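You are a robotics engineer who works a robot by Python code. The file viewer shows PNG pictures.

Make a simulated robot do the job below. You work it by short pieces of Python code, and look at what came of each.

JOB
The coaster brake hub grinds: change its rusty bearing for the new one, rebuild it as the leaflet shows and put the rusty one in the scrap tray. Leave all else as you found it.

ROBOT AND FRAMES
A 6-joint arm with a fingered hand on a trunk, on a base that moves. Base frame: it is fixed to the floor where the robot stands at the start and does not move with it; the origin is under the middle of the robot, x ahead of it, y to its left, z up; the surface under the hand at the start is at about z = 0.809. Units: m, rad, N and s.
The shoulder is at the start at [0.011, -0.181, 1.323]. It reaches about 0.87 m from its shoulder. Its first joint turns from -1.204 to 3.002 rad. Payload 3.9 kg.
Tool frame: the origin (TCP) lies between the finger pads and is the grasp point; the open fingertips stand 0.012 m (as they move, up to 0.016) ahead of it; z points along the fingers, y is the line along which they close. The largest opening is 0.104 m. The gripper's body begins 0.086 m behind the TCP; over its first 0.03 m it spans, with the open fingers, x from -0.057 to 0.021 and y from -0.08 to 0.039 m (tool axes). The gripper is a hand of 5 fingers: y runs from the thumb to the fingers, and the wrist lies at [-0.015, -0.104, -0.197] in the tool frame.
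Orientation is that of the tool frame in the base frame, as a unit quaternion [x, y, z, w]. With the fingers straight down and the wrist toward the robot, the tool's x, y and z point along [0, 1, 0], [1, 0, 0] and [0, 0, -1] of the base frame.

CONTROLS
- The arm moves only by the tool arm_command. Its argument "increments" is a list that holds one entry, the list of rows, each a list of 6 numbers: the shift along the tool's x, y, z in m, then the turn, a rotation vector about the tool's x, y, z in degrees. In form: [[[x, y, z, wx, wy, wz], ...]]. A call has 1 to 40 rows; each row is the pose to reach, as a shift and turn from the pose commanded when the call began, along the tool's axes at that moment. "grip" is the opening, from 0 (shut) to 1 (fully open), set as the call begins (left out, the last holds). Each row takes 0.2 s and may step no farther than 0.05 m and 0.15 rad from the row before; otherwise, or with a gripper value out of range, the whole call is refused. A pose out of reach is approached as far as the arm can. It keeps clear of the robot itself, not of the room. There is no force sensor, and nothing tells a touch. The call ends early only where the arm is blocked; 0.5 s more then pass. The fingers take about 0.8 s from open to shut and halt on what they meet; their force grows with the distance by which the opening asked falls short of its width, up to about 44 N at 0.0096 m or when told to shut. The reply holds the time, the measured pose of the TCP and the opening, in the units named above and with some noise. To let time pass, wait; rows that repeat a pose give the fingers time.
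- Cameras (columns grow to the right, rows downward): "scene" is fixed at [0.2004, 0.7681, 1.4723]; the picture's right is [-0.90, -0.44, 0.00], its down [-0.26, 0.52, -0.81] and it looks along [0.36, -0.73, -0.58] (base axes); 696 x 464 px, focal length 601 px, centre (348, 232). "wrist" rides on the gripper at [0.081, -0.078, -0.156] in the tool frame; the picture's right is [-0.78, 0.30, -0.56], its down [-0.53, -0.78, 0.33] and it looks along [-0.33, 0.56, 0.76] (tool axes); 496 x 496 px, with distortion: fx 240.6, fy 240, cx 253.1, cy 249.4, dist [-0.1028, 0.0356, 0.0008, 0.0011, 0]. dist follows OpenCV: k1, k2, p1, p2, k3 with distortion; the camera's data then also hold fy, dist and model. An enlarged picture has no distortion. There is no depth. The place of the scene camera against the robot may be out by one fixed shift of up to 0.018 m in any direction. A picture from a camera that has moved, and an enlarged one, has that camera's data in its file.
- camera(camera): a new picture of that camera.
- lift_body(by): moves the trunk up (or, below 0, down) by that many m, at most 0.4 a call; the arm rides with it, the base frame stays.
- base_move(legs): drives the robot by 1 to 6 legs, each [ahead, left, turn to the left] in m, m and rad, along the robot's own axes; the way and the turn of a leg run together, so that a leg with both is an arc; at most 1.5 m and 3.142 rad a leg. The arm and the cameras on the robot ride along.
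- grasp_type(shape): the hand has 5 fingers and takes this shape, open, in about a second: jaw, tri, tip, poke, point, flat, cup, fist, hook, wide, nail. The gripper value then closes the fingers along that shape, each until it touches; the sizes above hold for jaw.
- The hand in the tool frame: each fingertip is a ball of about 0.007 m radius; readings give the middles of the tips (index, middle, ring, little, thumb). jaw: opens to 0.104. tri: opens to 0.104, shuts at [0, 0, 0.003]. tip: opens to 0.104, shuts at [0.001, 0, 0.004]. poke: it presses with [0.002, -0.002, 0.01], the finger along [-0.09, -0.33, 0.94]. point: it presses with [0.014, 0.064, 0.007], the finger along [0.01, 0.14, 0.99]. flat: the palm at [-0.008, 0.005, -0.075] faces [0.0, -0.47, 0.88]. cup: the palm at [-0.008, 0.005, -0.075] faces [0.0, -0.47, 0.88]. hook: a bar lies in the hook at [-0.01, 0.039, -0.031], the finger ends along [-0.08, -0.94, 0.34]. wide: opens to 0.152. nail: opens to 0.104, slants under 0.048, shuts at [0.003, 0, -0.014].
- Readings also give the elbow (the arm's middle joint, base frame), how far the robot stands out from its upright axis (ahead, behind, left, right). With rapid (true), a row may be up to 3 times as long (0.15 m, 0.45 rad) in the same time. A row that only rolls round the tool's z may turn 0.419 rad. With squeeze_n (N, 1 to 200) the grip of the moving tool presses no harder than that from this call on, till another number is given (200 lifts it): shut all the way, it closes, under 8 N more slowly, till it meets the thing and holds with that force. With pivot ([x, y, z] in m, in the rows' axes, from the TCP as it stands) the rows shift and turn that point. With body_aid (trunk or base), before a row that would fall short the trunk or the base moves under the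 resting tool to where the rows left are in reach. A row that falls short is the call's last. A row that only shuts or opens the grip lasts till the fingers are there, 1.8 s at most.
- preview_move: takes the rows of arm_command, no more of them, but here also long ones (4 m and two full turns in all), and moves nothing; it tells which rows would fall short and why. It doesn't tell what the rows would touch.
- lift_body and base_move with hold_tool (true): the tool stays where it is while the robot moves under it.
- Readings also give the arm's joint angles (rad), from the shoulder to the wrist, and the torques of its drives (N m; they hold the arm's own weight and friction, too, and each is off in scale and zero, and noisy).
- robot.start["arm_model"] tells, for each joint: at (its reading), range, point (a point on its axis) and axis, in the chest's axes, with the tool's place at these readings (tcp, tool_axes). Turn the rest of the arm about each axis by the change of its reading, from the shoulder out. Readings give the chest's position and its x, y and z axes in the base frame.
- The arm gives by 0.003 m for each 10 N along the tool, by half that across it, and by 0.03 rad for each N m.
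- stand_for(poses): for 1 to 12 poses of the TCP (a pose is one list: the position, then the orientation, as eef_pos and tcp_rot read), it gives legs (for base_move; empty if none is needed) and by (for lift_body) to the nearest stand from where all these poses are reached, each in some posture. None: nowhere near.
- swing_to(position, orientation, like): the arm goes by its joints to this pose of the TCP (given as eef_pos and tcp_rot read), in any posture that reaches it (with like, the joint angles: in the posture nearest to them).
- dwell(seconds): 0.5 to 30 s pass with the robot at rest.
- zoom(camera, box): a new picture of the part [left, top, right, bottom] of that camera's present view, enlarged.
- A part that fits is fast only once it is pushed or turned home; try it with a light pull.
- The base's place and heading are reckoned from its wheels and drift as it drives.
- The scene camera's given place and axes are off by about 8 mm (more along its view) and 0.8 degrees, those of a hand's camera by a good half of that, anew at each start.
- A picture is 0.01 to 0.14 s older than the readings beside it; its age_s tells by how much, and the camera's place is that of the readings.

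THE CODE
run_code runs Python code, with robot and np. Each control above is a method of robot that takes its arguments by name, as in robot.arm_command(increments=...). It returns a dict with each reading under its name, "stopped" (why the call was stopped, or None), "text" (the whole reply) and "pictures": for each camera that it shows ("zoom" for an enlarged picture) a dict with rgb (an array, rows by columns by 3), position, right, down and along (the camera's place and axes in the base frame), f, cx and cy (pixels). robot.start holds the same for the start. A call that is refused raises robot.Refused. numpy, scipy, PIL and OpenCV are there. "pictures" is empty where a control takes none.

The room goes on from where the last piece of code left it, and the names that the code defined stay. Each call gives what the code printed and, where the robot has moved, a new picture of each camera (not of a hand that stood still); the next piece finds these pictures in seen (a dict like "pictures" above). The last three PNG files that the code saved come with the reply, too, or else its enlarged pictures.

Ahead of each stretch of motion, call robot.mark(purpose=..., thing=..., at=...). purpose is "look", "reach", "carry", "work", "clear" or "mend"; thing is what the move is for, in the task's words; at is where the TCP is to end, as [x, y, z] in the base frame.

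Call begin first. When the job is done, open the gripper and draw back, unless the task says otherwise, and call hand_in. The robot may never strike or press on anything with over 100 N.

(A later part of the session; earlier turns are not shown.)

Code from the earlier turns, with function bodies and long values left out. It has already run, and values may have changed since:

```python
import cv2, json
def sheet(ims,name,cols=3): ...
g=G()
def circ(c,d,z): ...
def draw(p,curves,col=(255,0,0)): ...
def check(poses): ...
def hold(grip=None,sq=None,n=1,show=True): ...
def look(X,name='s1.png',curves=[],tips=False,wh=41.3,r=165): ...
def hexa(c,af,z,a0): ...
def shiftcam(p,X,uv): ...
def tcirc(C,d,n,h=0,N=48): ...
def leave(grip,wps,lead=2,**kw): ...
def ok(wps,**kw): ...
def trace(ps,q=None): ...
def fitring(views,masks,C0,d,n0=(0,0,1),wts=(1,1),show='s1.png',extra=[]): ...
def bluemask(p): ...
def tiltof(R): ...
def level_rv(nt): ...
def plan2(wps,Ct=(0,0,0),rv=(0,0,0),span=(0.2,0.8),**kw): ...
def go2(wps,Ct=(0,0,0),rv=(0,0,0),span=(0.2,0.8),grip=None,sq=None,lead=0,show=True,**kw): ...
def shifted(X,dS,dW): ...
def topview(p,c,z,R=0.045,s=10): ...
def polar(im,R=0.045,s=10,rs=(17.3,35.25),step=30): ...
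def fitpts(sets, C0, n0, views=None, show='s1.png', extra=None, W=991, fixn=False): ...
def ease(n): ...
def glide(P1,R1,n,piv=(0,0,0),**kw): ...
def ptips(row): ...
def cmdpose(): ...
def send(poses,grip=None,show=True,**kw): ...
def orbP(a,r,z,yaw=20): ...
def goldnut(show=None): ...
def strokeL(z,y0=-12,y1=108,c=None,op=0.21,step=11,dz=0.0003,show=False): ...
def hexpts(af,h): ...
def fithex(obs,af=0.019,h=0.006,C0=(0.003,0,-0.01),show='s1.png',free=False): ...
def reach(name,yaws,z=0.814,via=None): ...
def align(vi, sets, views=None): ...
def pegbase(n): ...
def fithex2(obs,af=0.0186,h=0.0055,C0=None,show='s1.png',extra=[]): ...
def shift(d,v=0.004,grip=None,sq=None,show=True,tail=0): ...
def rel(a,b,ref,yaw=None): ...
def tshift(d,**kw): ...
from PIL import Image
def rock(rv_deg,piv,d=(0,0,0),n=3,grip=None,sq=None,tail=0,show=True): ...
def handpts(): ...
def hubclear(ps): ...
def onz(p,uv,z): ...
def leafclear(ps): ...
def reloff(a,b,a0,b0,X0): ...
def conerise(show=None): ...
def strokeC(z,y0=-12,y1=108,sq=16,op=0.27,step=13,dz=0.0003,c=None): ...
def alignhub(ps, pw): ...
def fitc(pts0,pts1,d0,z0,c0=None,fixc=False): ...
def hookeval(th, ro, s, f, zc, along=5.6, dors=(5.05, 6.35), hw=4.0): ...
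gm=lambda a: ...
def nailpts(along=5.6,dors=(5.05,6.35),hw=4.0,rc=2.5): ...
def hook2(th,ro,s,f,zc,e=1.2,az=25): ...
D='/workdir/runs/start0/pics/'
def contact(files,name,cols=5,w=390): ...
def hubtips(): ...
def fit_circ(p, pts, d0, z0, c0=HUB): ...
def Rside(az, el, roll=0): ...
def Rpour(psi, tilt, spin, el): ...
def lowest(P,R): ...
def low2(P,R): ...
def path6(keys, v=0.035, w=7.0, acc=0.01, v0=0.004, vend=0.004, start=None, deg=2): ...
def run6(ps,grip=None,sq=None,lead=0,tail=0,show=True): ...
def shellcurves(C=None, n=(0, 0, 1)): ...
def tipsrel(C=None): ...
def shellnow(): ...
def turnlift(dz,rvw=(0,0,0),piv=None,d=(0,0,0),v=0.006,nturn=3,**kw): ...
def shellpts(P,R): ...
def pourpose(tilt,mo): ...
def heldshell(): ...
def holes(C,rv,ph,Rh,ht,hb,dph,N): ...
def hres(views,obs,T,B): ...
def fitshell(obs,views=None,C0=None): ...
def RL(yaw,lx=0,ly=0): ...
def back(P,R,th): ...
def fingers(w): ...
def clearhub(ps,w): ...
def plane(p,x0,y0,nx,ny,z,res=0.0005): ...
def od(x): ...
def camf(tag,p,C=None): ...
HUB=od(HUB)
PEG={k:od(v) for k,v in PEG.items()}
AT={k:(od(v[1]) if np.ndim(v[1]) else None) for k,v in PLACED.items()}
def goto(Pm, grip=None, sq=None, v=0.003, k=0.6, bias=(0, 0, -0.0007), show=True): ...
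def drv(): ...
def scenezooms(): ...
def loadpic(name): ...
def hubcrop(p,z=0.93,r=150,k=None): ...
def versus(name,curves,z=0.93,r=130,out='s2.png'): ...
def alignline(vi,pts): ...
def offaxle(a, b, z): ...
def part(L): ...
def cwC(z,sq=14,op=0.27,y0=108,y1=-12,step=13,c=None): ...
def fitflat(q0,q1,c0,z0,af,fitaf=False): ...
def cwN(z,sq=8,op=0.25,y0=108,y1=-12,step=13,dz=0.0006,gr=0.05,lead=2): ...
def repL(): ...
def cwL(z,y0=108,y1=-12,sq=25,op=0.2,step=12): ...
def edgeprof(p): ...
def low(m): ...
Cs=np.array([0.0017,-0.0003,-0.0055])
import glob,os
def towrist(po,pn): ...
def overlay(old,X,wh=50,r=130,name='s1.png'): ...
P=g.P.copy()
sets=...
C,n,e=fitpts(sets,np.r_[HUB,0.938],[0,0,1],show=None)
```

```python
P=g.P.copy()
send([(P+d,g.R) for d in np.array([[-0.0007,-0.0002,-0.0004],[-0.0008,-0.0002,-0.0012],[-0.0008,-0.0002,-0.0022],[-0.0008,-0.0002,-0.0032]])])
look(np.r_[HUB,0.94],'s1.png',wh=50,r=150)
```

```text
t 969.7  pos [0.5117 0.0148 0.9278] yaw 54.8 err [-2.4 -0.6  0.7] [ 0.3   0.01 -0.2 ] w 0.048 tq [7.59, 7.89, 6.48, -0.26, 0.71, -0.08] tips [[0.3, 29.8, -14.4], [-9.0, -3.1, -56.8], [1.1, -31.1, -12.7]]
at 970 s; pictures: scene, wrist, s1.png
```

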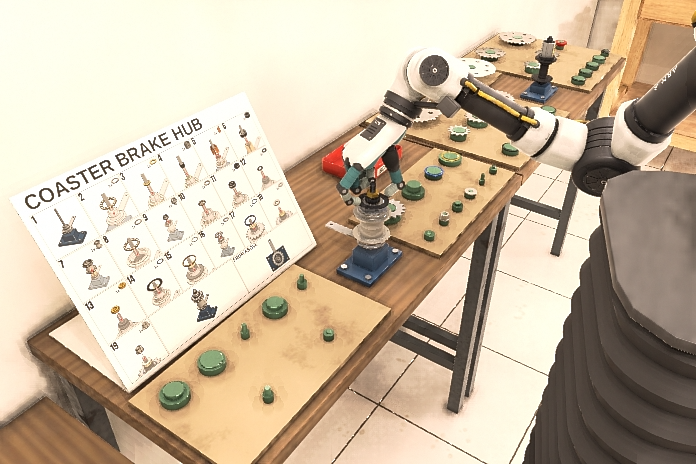

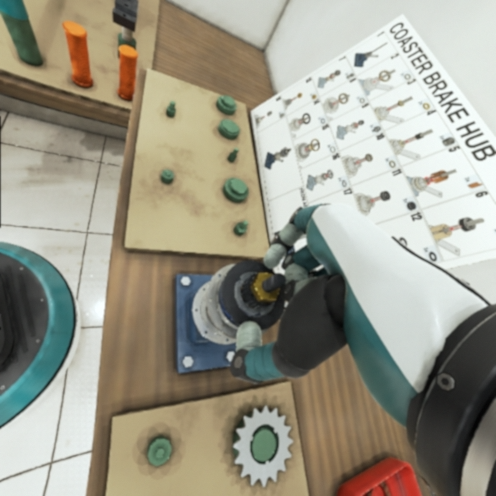

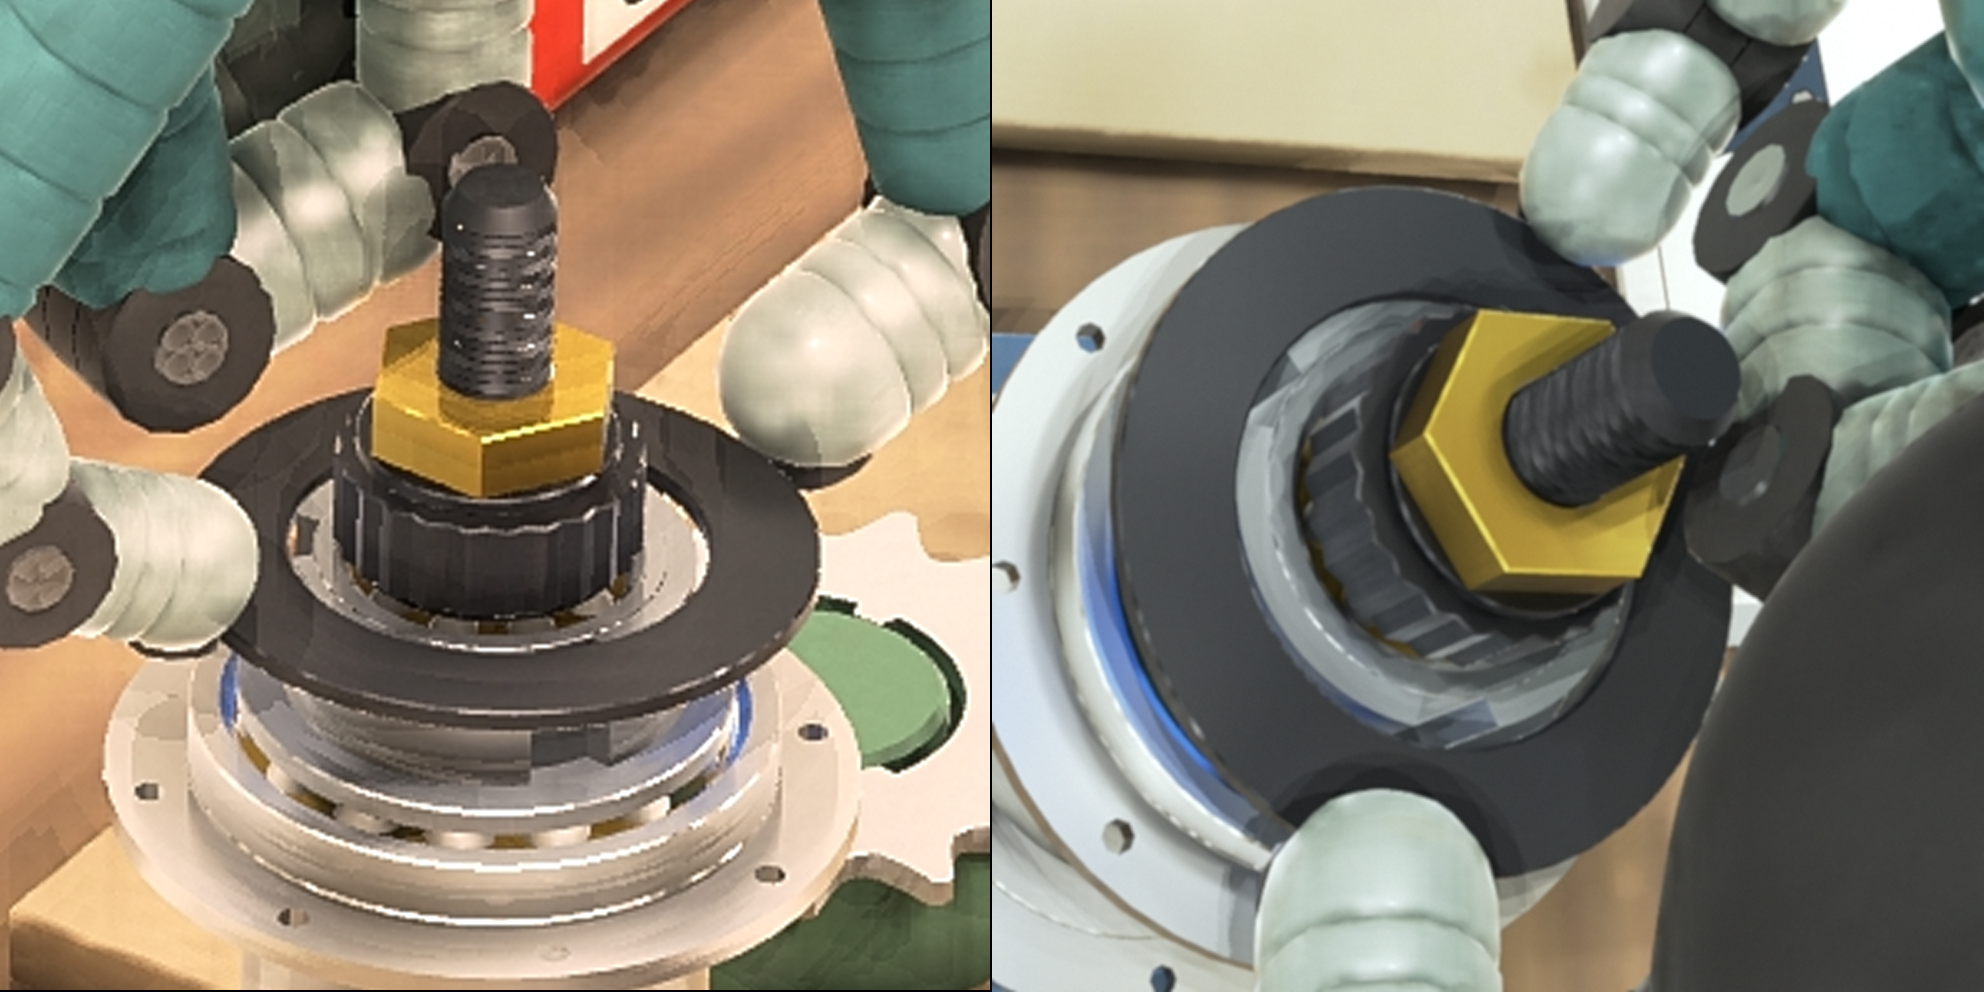

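```python
alignhub((500,187),(1695,375))
sets=[(0,0.0538,0,[(207,466),(270,415),(365,386),(620,392),(710,418),(797,490),(820,555),(782,640),(677,697),(537,716),(407,705),(297,672),(228,628)]),
      (0,0.0355,0,[(287,530),(305,487),(332,465),(655,465),(700,505),(710,565),(667,618),(577,648),(477,651),(377,630),(307,583)]),
      (1,0.0538,0,[(1395,185),(1275,212),(1185,287),(1132,397),(1124,512),(1146,627),(1201,729),(1275,806),(1515,212),(1630,298),(1735,622),(1706,717),(1625,825),(1530,870)]),
      (1,0.0355,0,[(1410,291),(1320,317),(1257,397),(1237,497),(1261,607),(1331,698),(1441,745),(1541,731),(1620,662)])]
C,n,e=fitpts(sets,np.r_[HUB,0.936],[0,0,1],show=None)
sheet([draw(p,[tcirc(C,0.0355,n),tcirc(C,0.0538,n),circ(HUB,0.0346,0.9345)],(255,255,0)) for p in g.views],'s1.png')
print(C,n,e,'off',(C[:2]-HUB)*1e3,'tool',(C-g.mP)@g.mR*1e3)
```

```text
shift [-6.6  0.6]
shift [-10.3   5.7]
[0.5111 0.0145 0.9358] [ 0.0122 -0.0112  0.9999] 0.3818808729152093 off [-0.5078 -0.263 ] tool [ 1.1897 -0.6352 -7.9875]
at 970 s; pictures: s1.png
```

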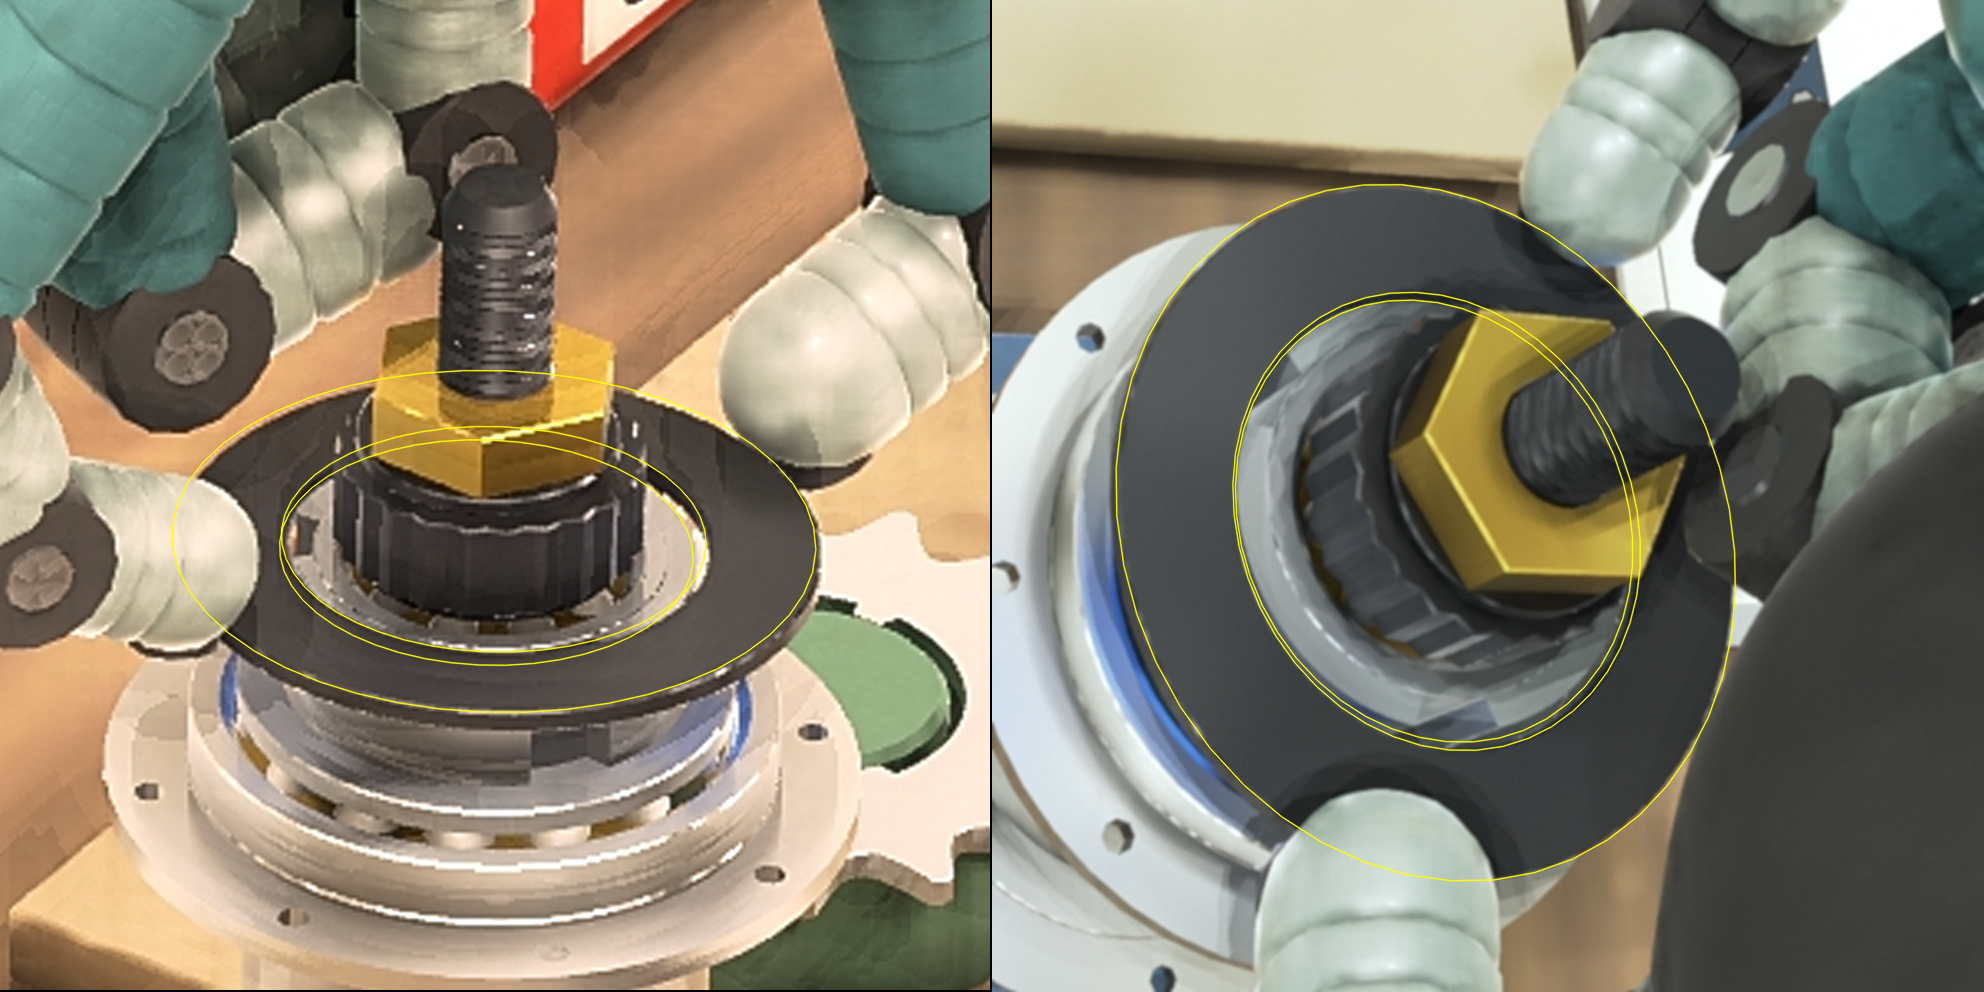

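```python
P=g.P.copy()
send([(P+d,g.R) for d in np.array([[0.0004,0.0001,-0.0003],[0.0005,0.0001,-0.0012],[0.0005,0.0001,-0.0023],[0.0005,0.0001,-0.0034]])])
look(np.r_[HUB,0.935],'s1.png',wh=50,r=150)
```

```text
t 970.8  pos [0.5104 0.0159 0.9239] yaw 54.8 err [-4.1  0.4  0.2] [ 0.36  0.06 -0.24] w 0.048 tq [7.76, 7.95, 6.69, -0.16, 0.86, -0.1] tips [[1.1, 30.3, -13.4], [-9.0, -3.1, -56.8], [-0.1, -30.9, -12.6]]
at 971 s; pictures: scene, wrist, s1.png
```

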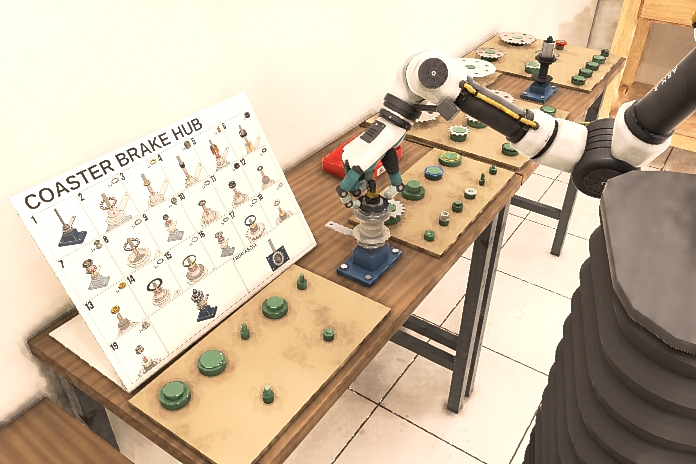

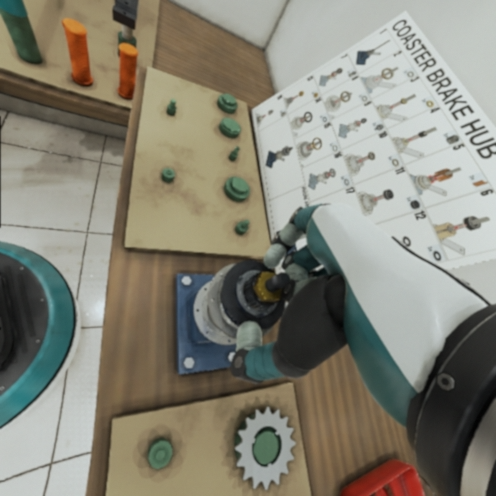

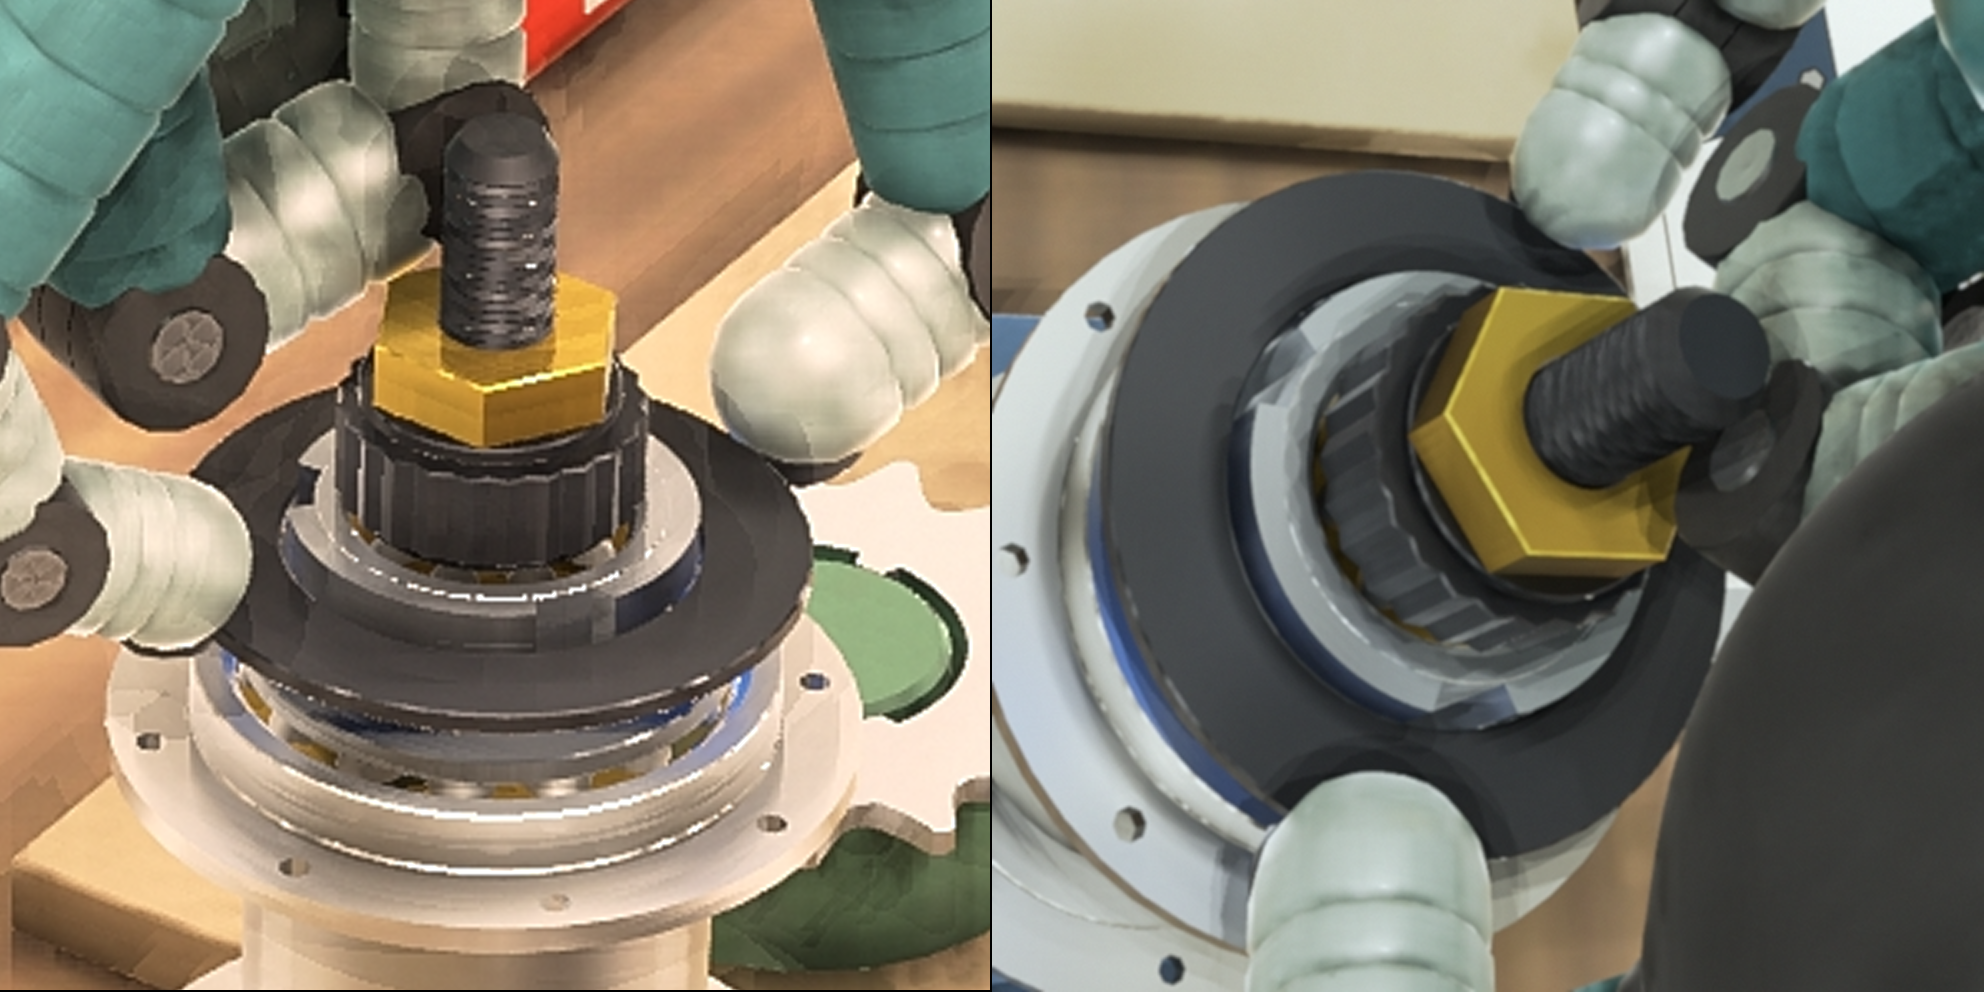

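```python
shift([0,0,-0.0036],v=0.0015,show=False)
robot.mark(purpose='clear',thing='dust cap 14',at=[0.515,0.012,0.975])
hold(0.51,n=2)
look(np.r_[HUB,0.93],'s1.png',wh=50,r=150)
versus('1633_zoom',[circ(HUB,0.0538,0.9237)],z=0.93,r=130)
```

```text
t 972.6  pos [0.5132 0.0159 0.9215] yaw 54.9 err [-1.4  0.4  1.4] [ 0.33  0.05 -0.18] w 0.0518 tq [6.25, 8.4, 5.59, -0.07, 0.05, -0.05] tips [[0.2, 33.5, -11.3], [-9.4, -1.6, -56.7], [-0.5, -32.9, -11.8]]
at 973 s; pictures: scene, wrist, s1.png, s2.png
```

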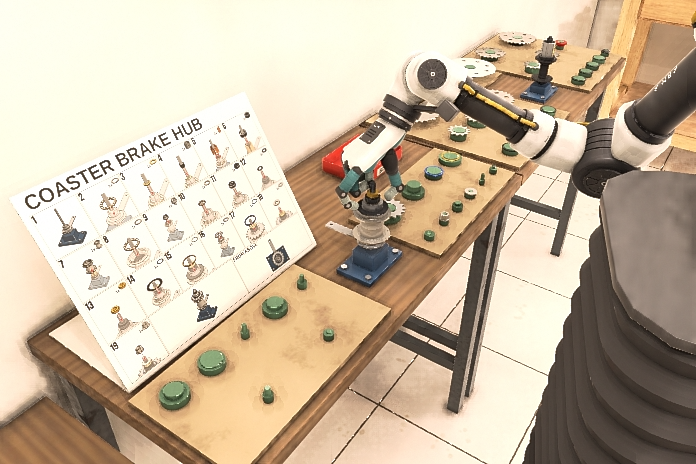

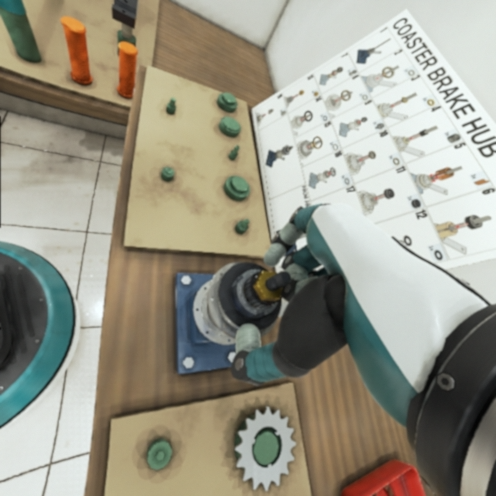

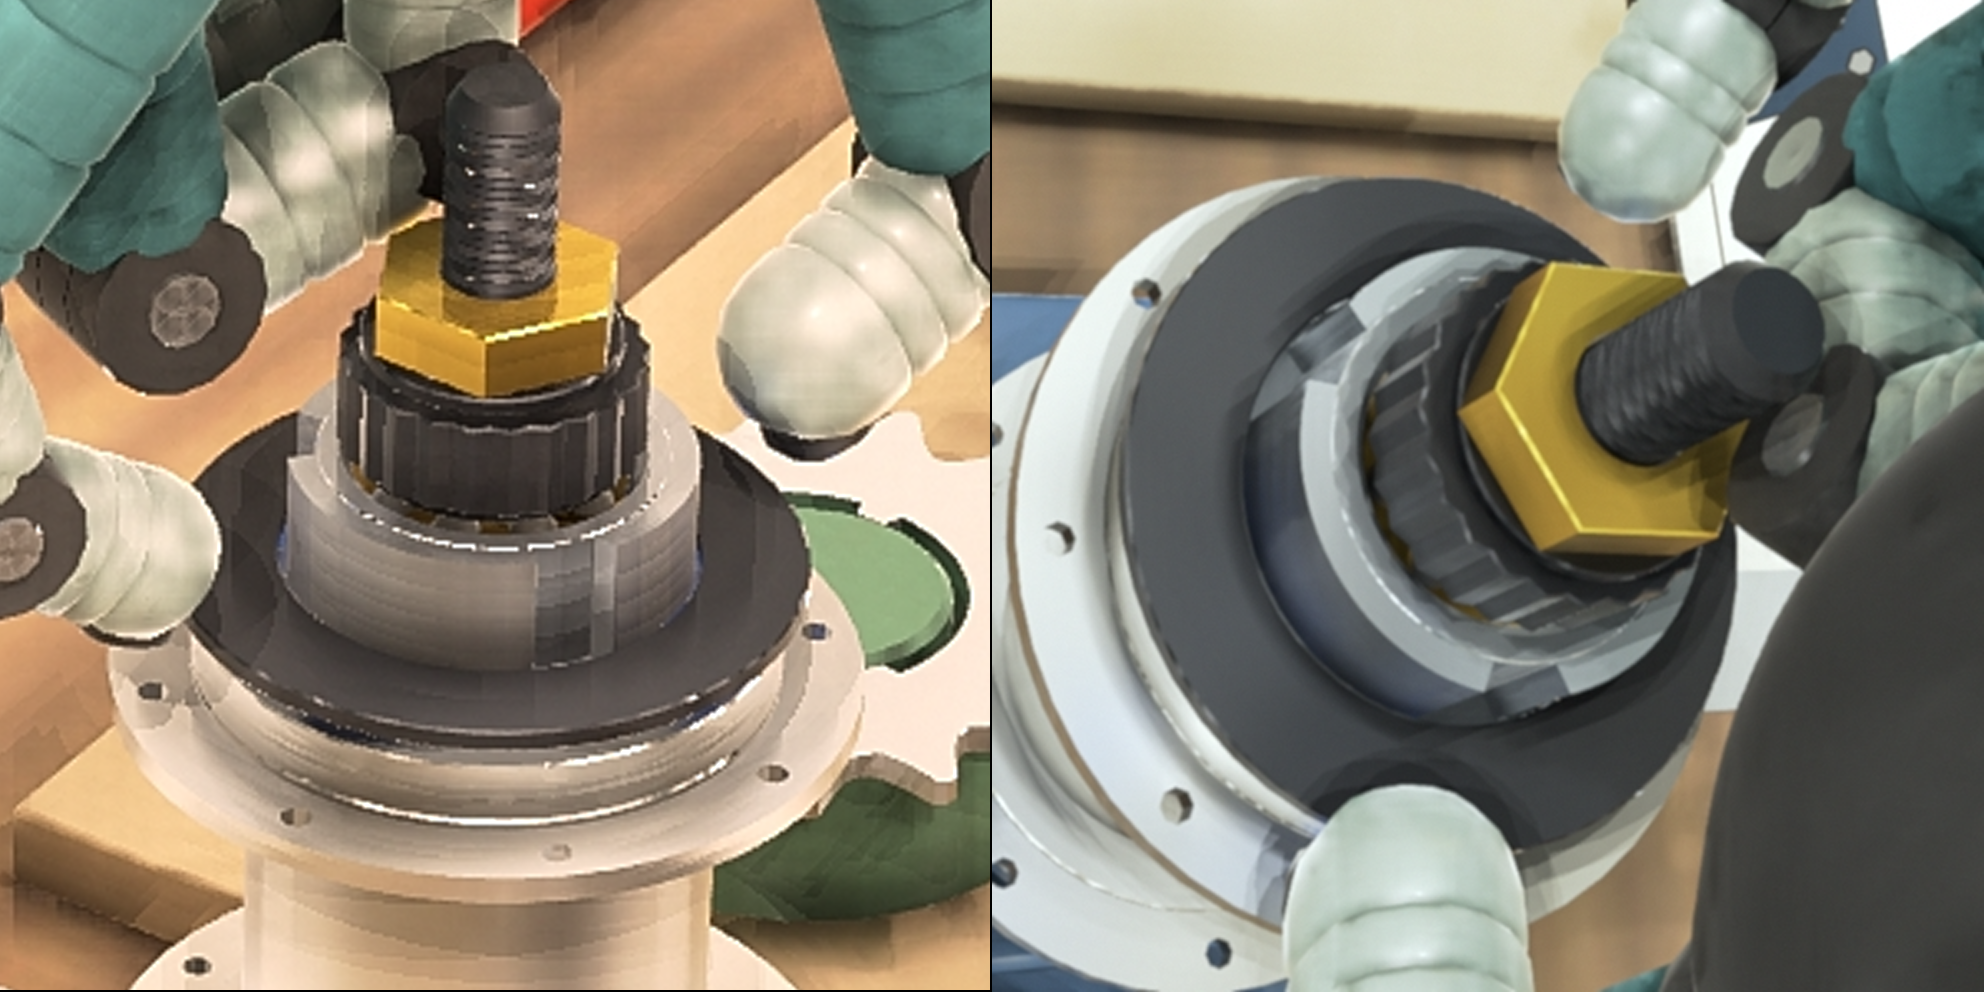

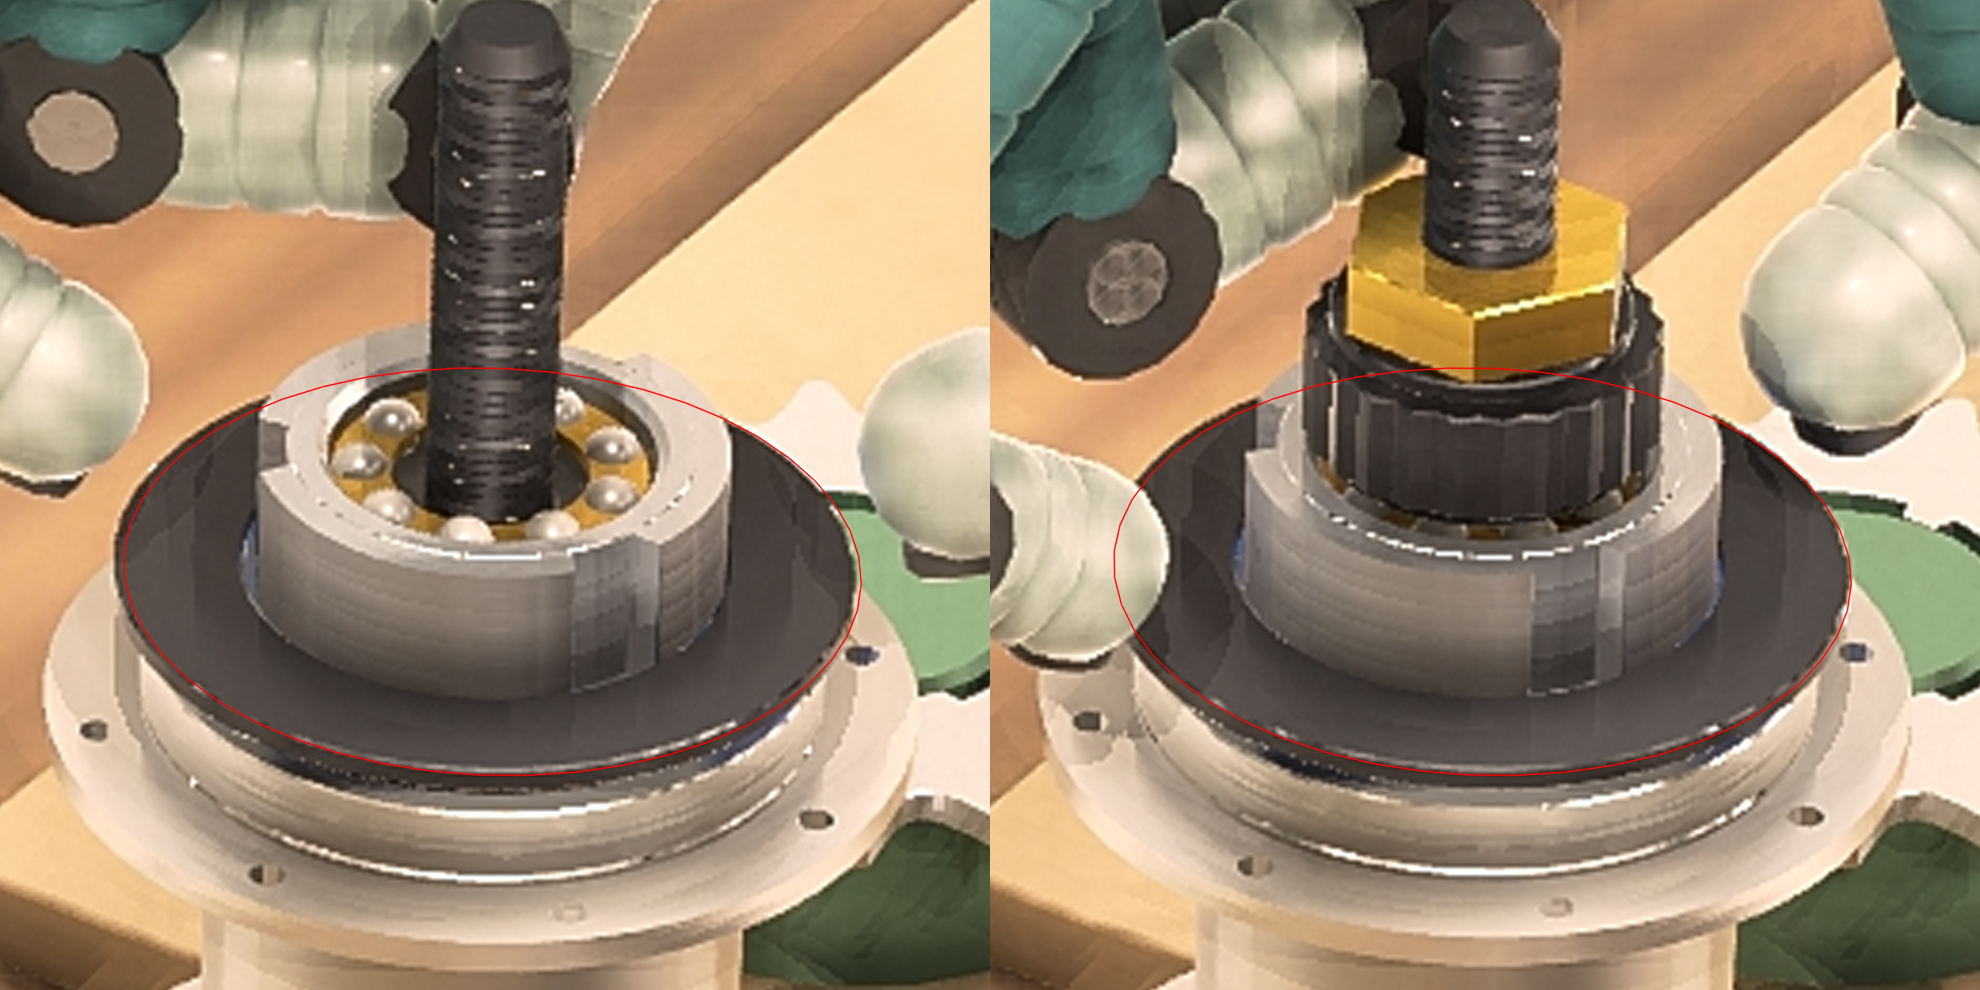

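```python
robot.mark(purpose='reach',thing='gold spacer 15',at=list(AT['spacer15']))
R4=PEG['R4']
ps=plan2([(HUB[0]+0.003,HUB[1]-0.001,0.968,53),(0.524,-0.08,0.98,25),(0.512,-0.30,0.915,-10),(R4[0]+0.0015,R4[1]+0.002,0.875,-10),(R4[0]+0.0015,R4[1]+0.002,0.829,-10,0.012)],Ct=Cs,rv=np.radians([-1.8,7,0]),span=(0.3,0.8),v=0.04,acc=0.01,blend=0.04,vend=0.003)
print(len(ps),check(ps))
run6(ps[:5],show=False);run6(ps[5:],0.41)
look(np.r_[R4[:2],0.822],'s1.png',curves=[circ(R4,0.0423,0.8217),circ(R4,0.0324,0.8238)],wh=41.3,r=130,tips=True)
sel=[f for f in sorted(glob.glob(D+'*_zoom.png'),key=lambda f:int(os.path.basename(f).split('_')[0])) if 1570<=int(os.path.basename(f).split('_')[0])<=1630]
ims=[]
for f in sel[:12]:
    a=np.array(Image.open(f).convert('RGB'));s=495/max(a.shape[:2]);a=cv2.resize(a,None,fx=s,fy=s,interpolation=cv2.INTER_AREA);cv2.putText(a,os.path.basename(f),(5,20),0,0.6,(0,0,255),2);ims.append(a)
sheet(ims,'s2.png',cols=4)
```

```text
20 None
t 978.1  pos [ 0.5024 -0.3913  0.823 ] yaw -9.9 err [-0.1  0.5 -0.4] [-0.11  0.1   0.23] w 0.0424 tq [3.01, 23.05, 3.37, -0.69, 0.89, -0.09] tips [[1.0, 27.5, -13.3], [-9.3, -4.2, -47.0], [1.3, -28.9, -14.9]]
at 978 s; pictures: scene, wrist, s1.png, s2.png
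```

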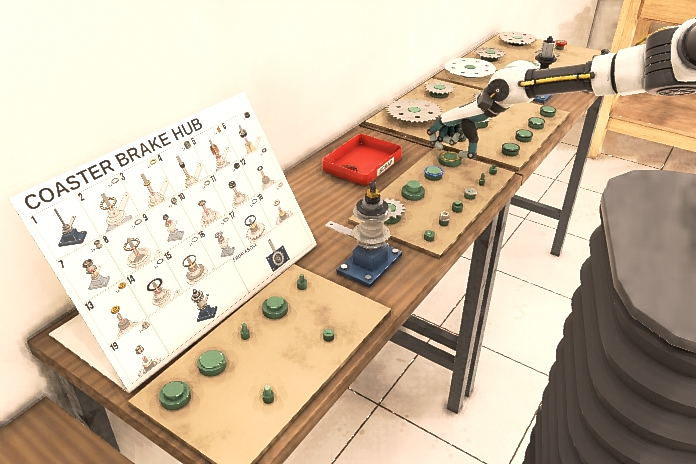

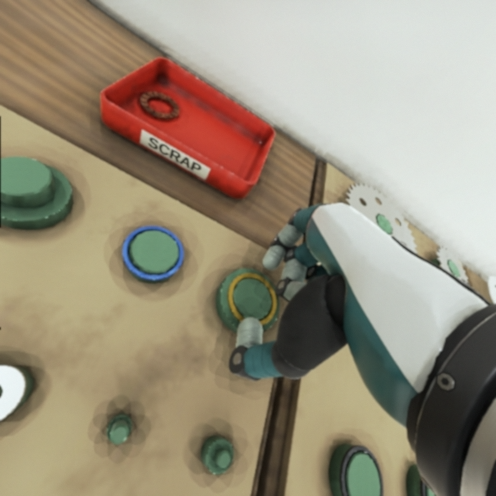

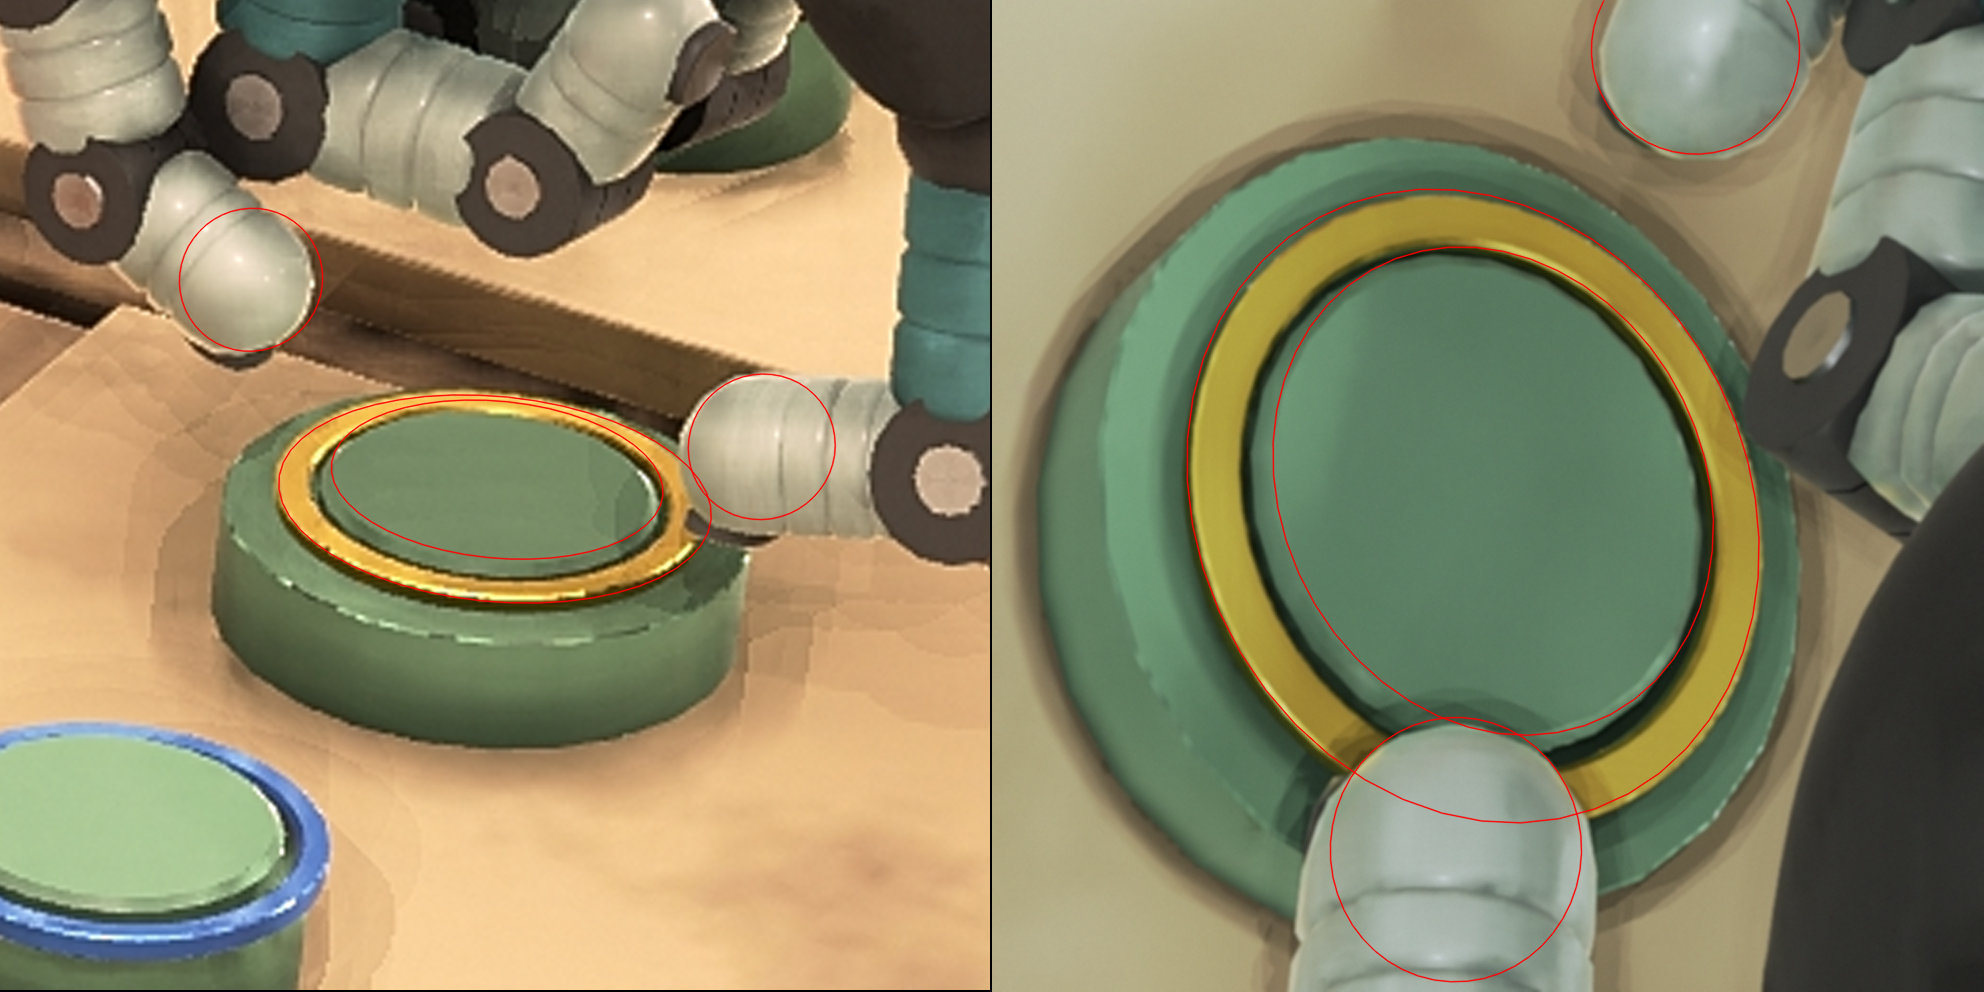

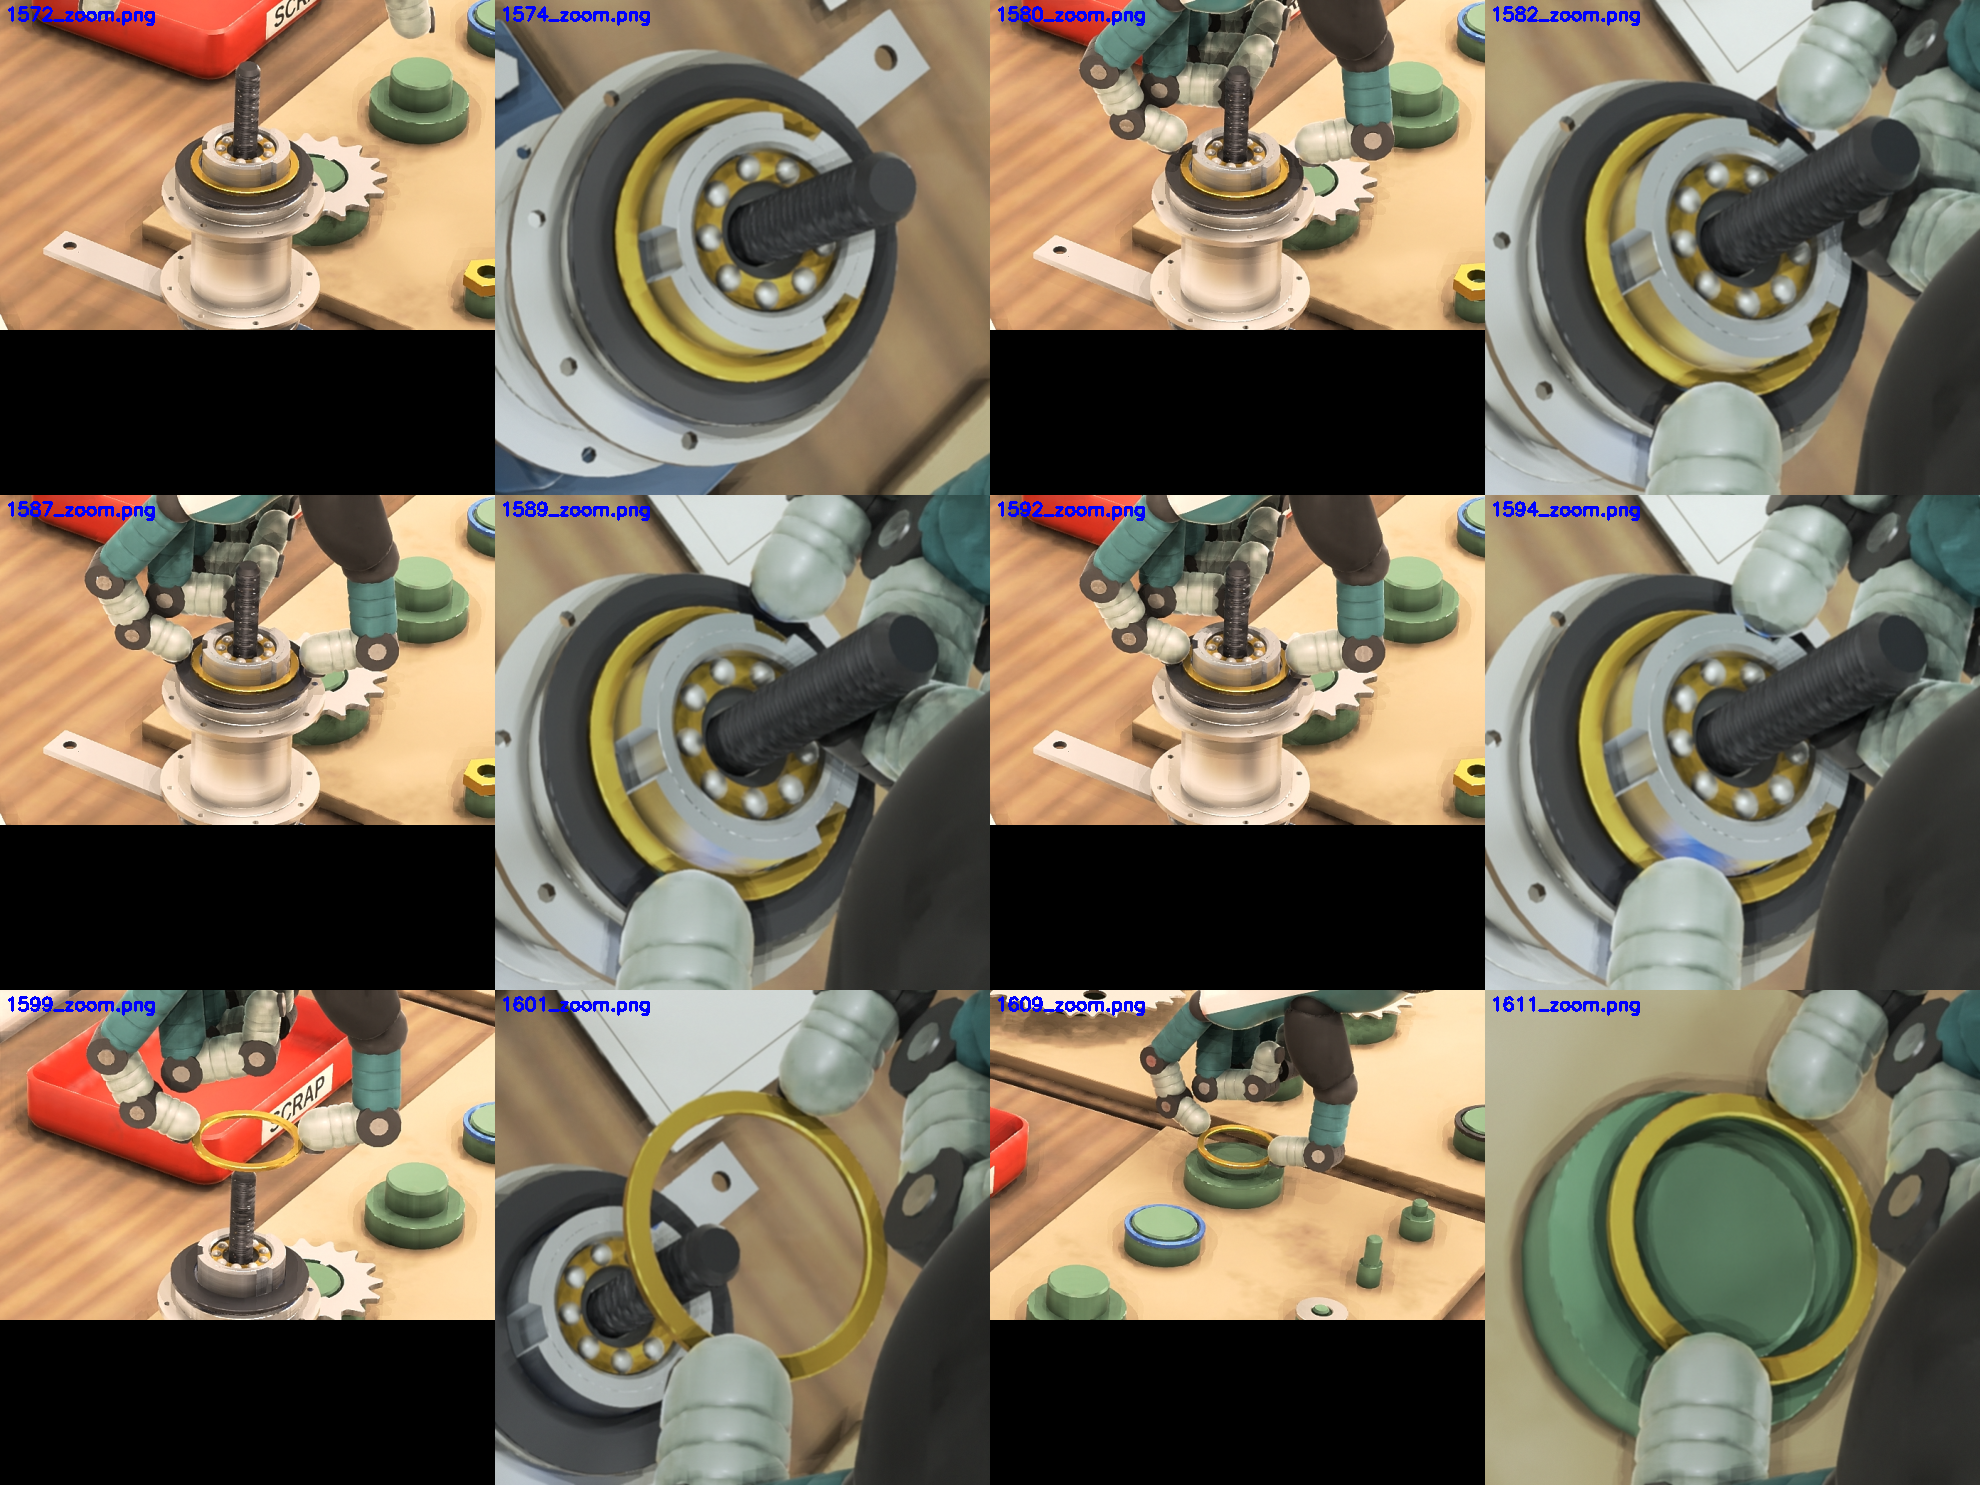

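```python
P=g.P.copy();d=np.array([-0.0010,-0.0022,0])
send([(P+d*a+[0,0,-z],g.R) for a,z in ((0.5,0.0012),(0.9,0.0035),(1,0.006),(1,0.008),(1,0.009))])
overlay('1611_zoom',np.r_[R4[:2],0.822],wh=41.3,r=120)
print((np.r_[R4[:2],0.8206]-g.mP)@g.mR*1e3)
```

```text
t 979.3  pos [ 0.5009 -0.3926  0.8147] yaw -9.9 err [-0.7  1.4  0.3] [-0.04  0.27  0.18] w 0.0424 tq [3.61, 23.46, 2.72, -0.48, 0.86, -0.09] tips [[1.0, 27.5, -13.3], [-9.3, -4.2, -47.0], [1.3, -28.9, -14.9]]
[ 0.5817  0.0592 -5.8979]
at 979 s; pictures: scene, wrist, s1.png
```

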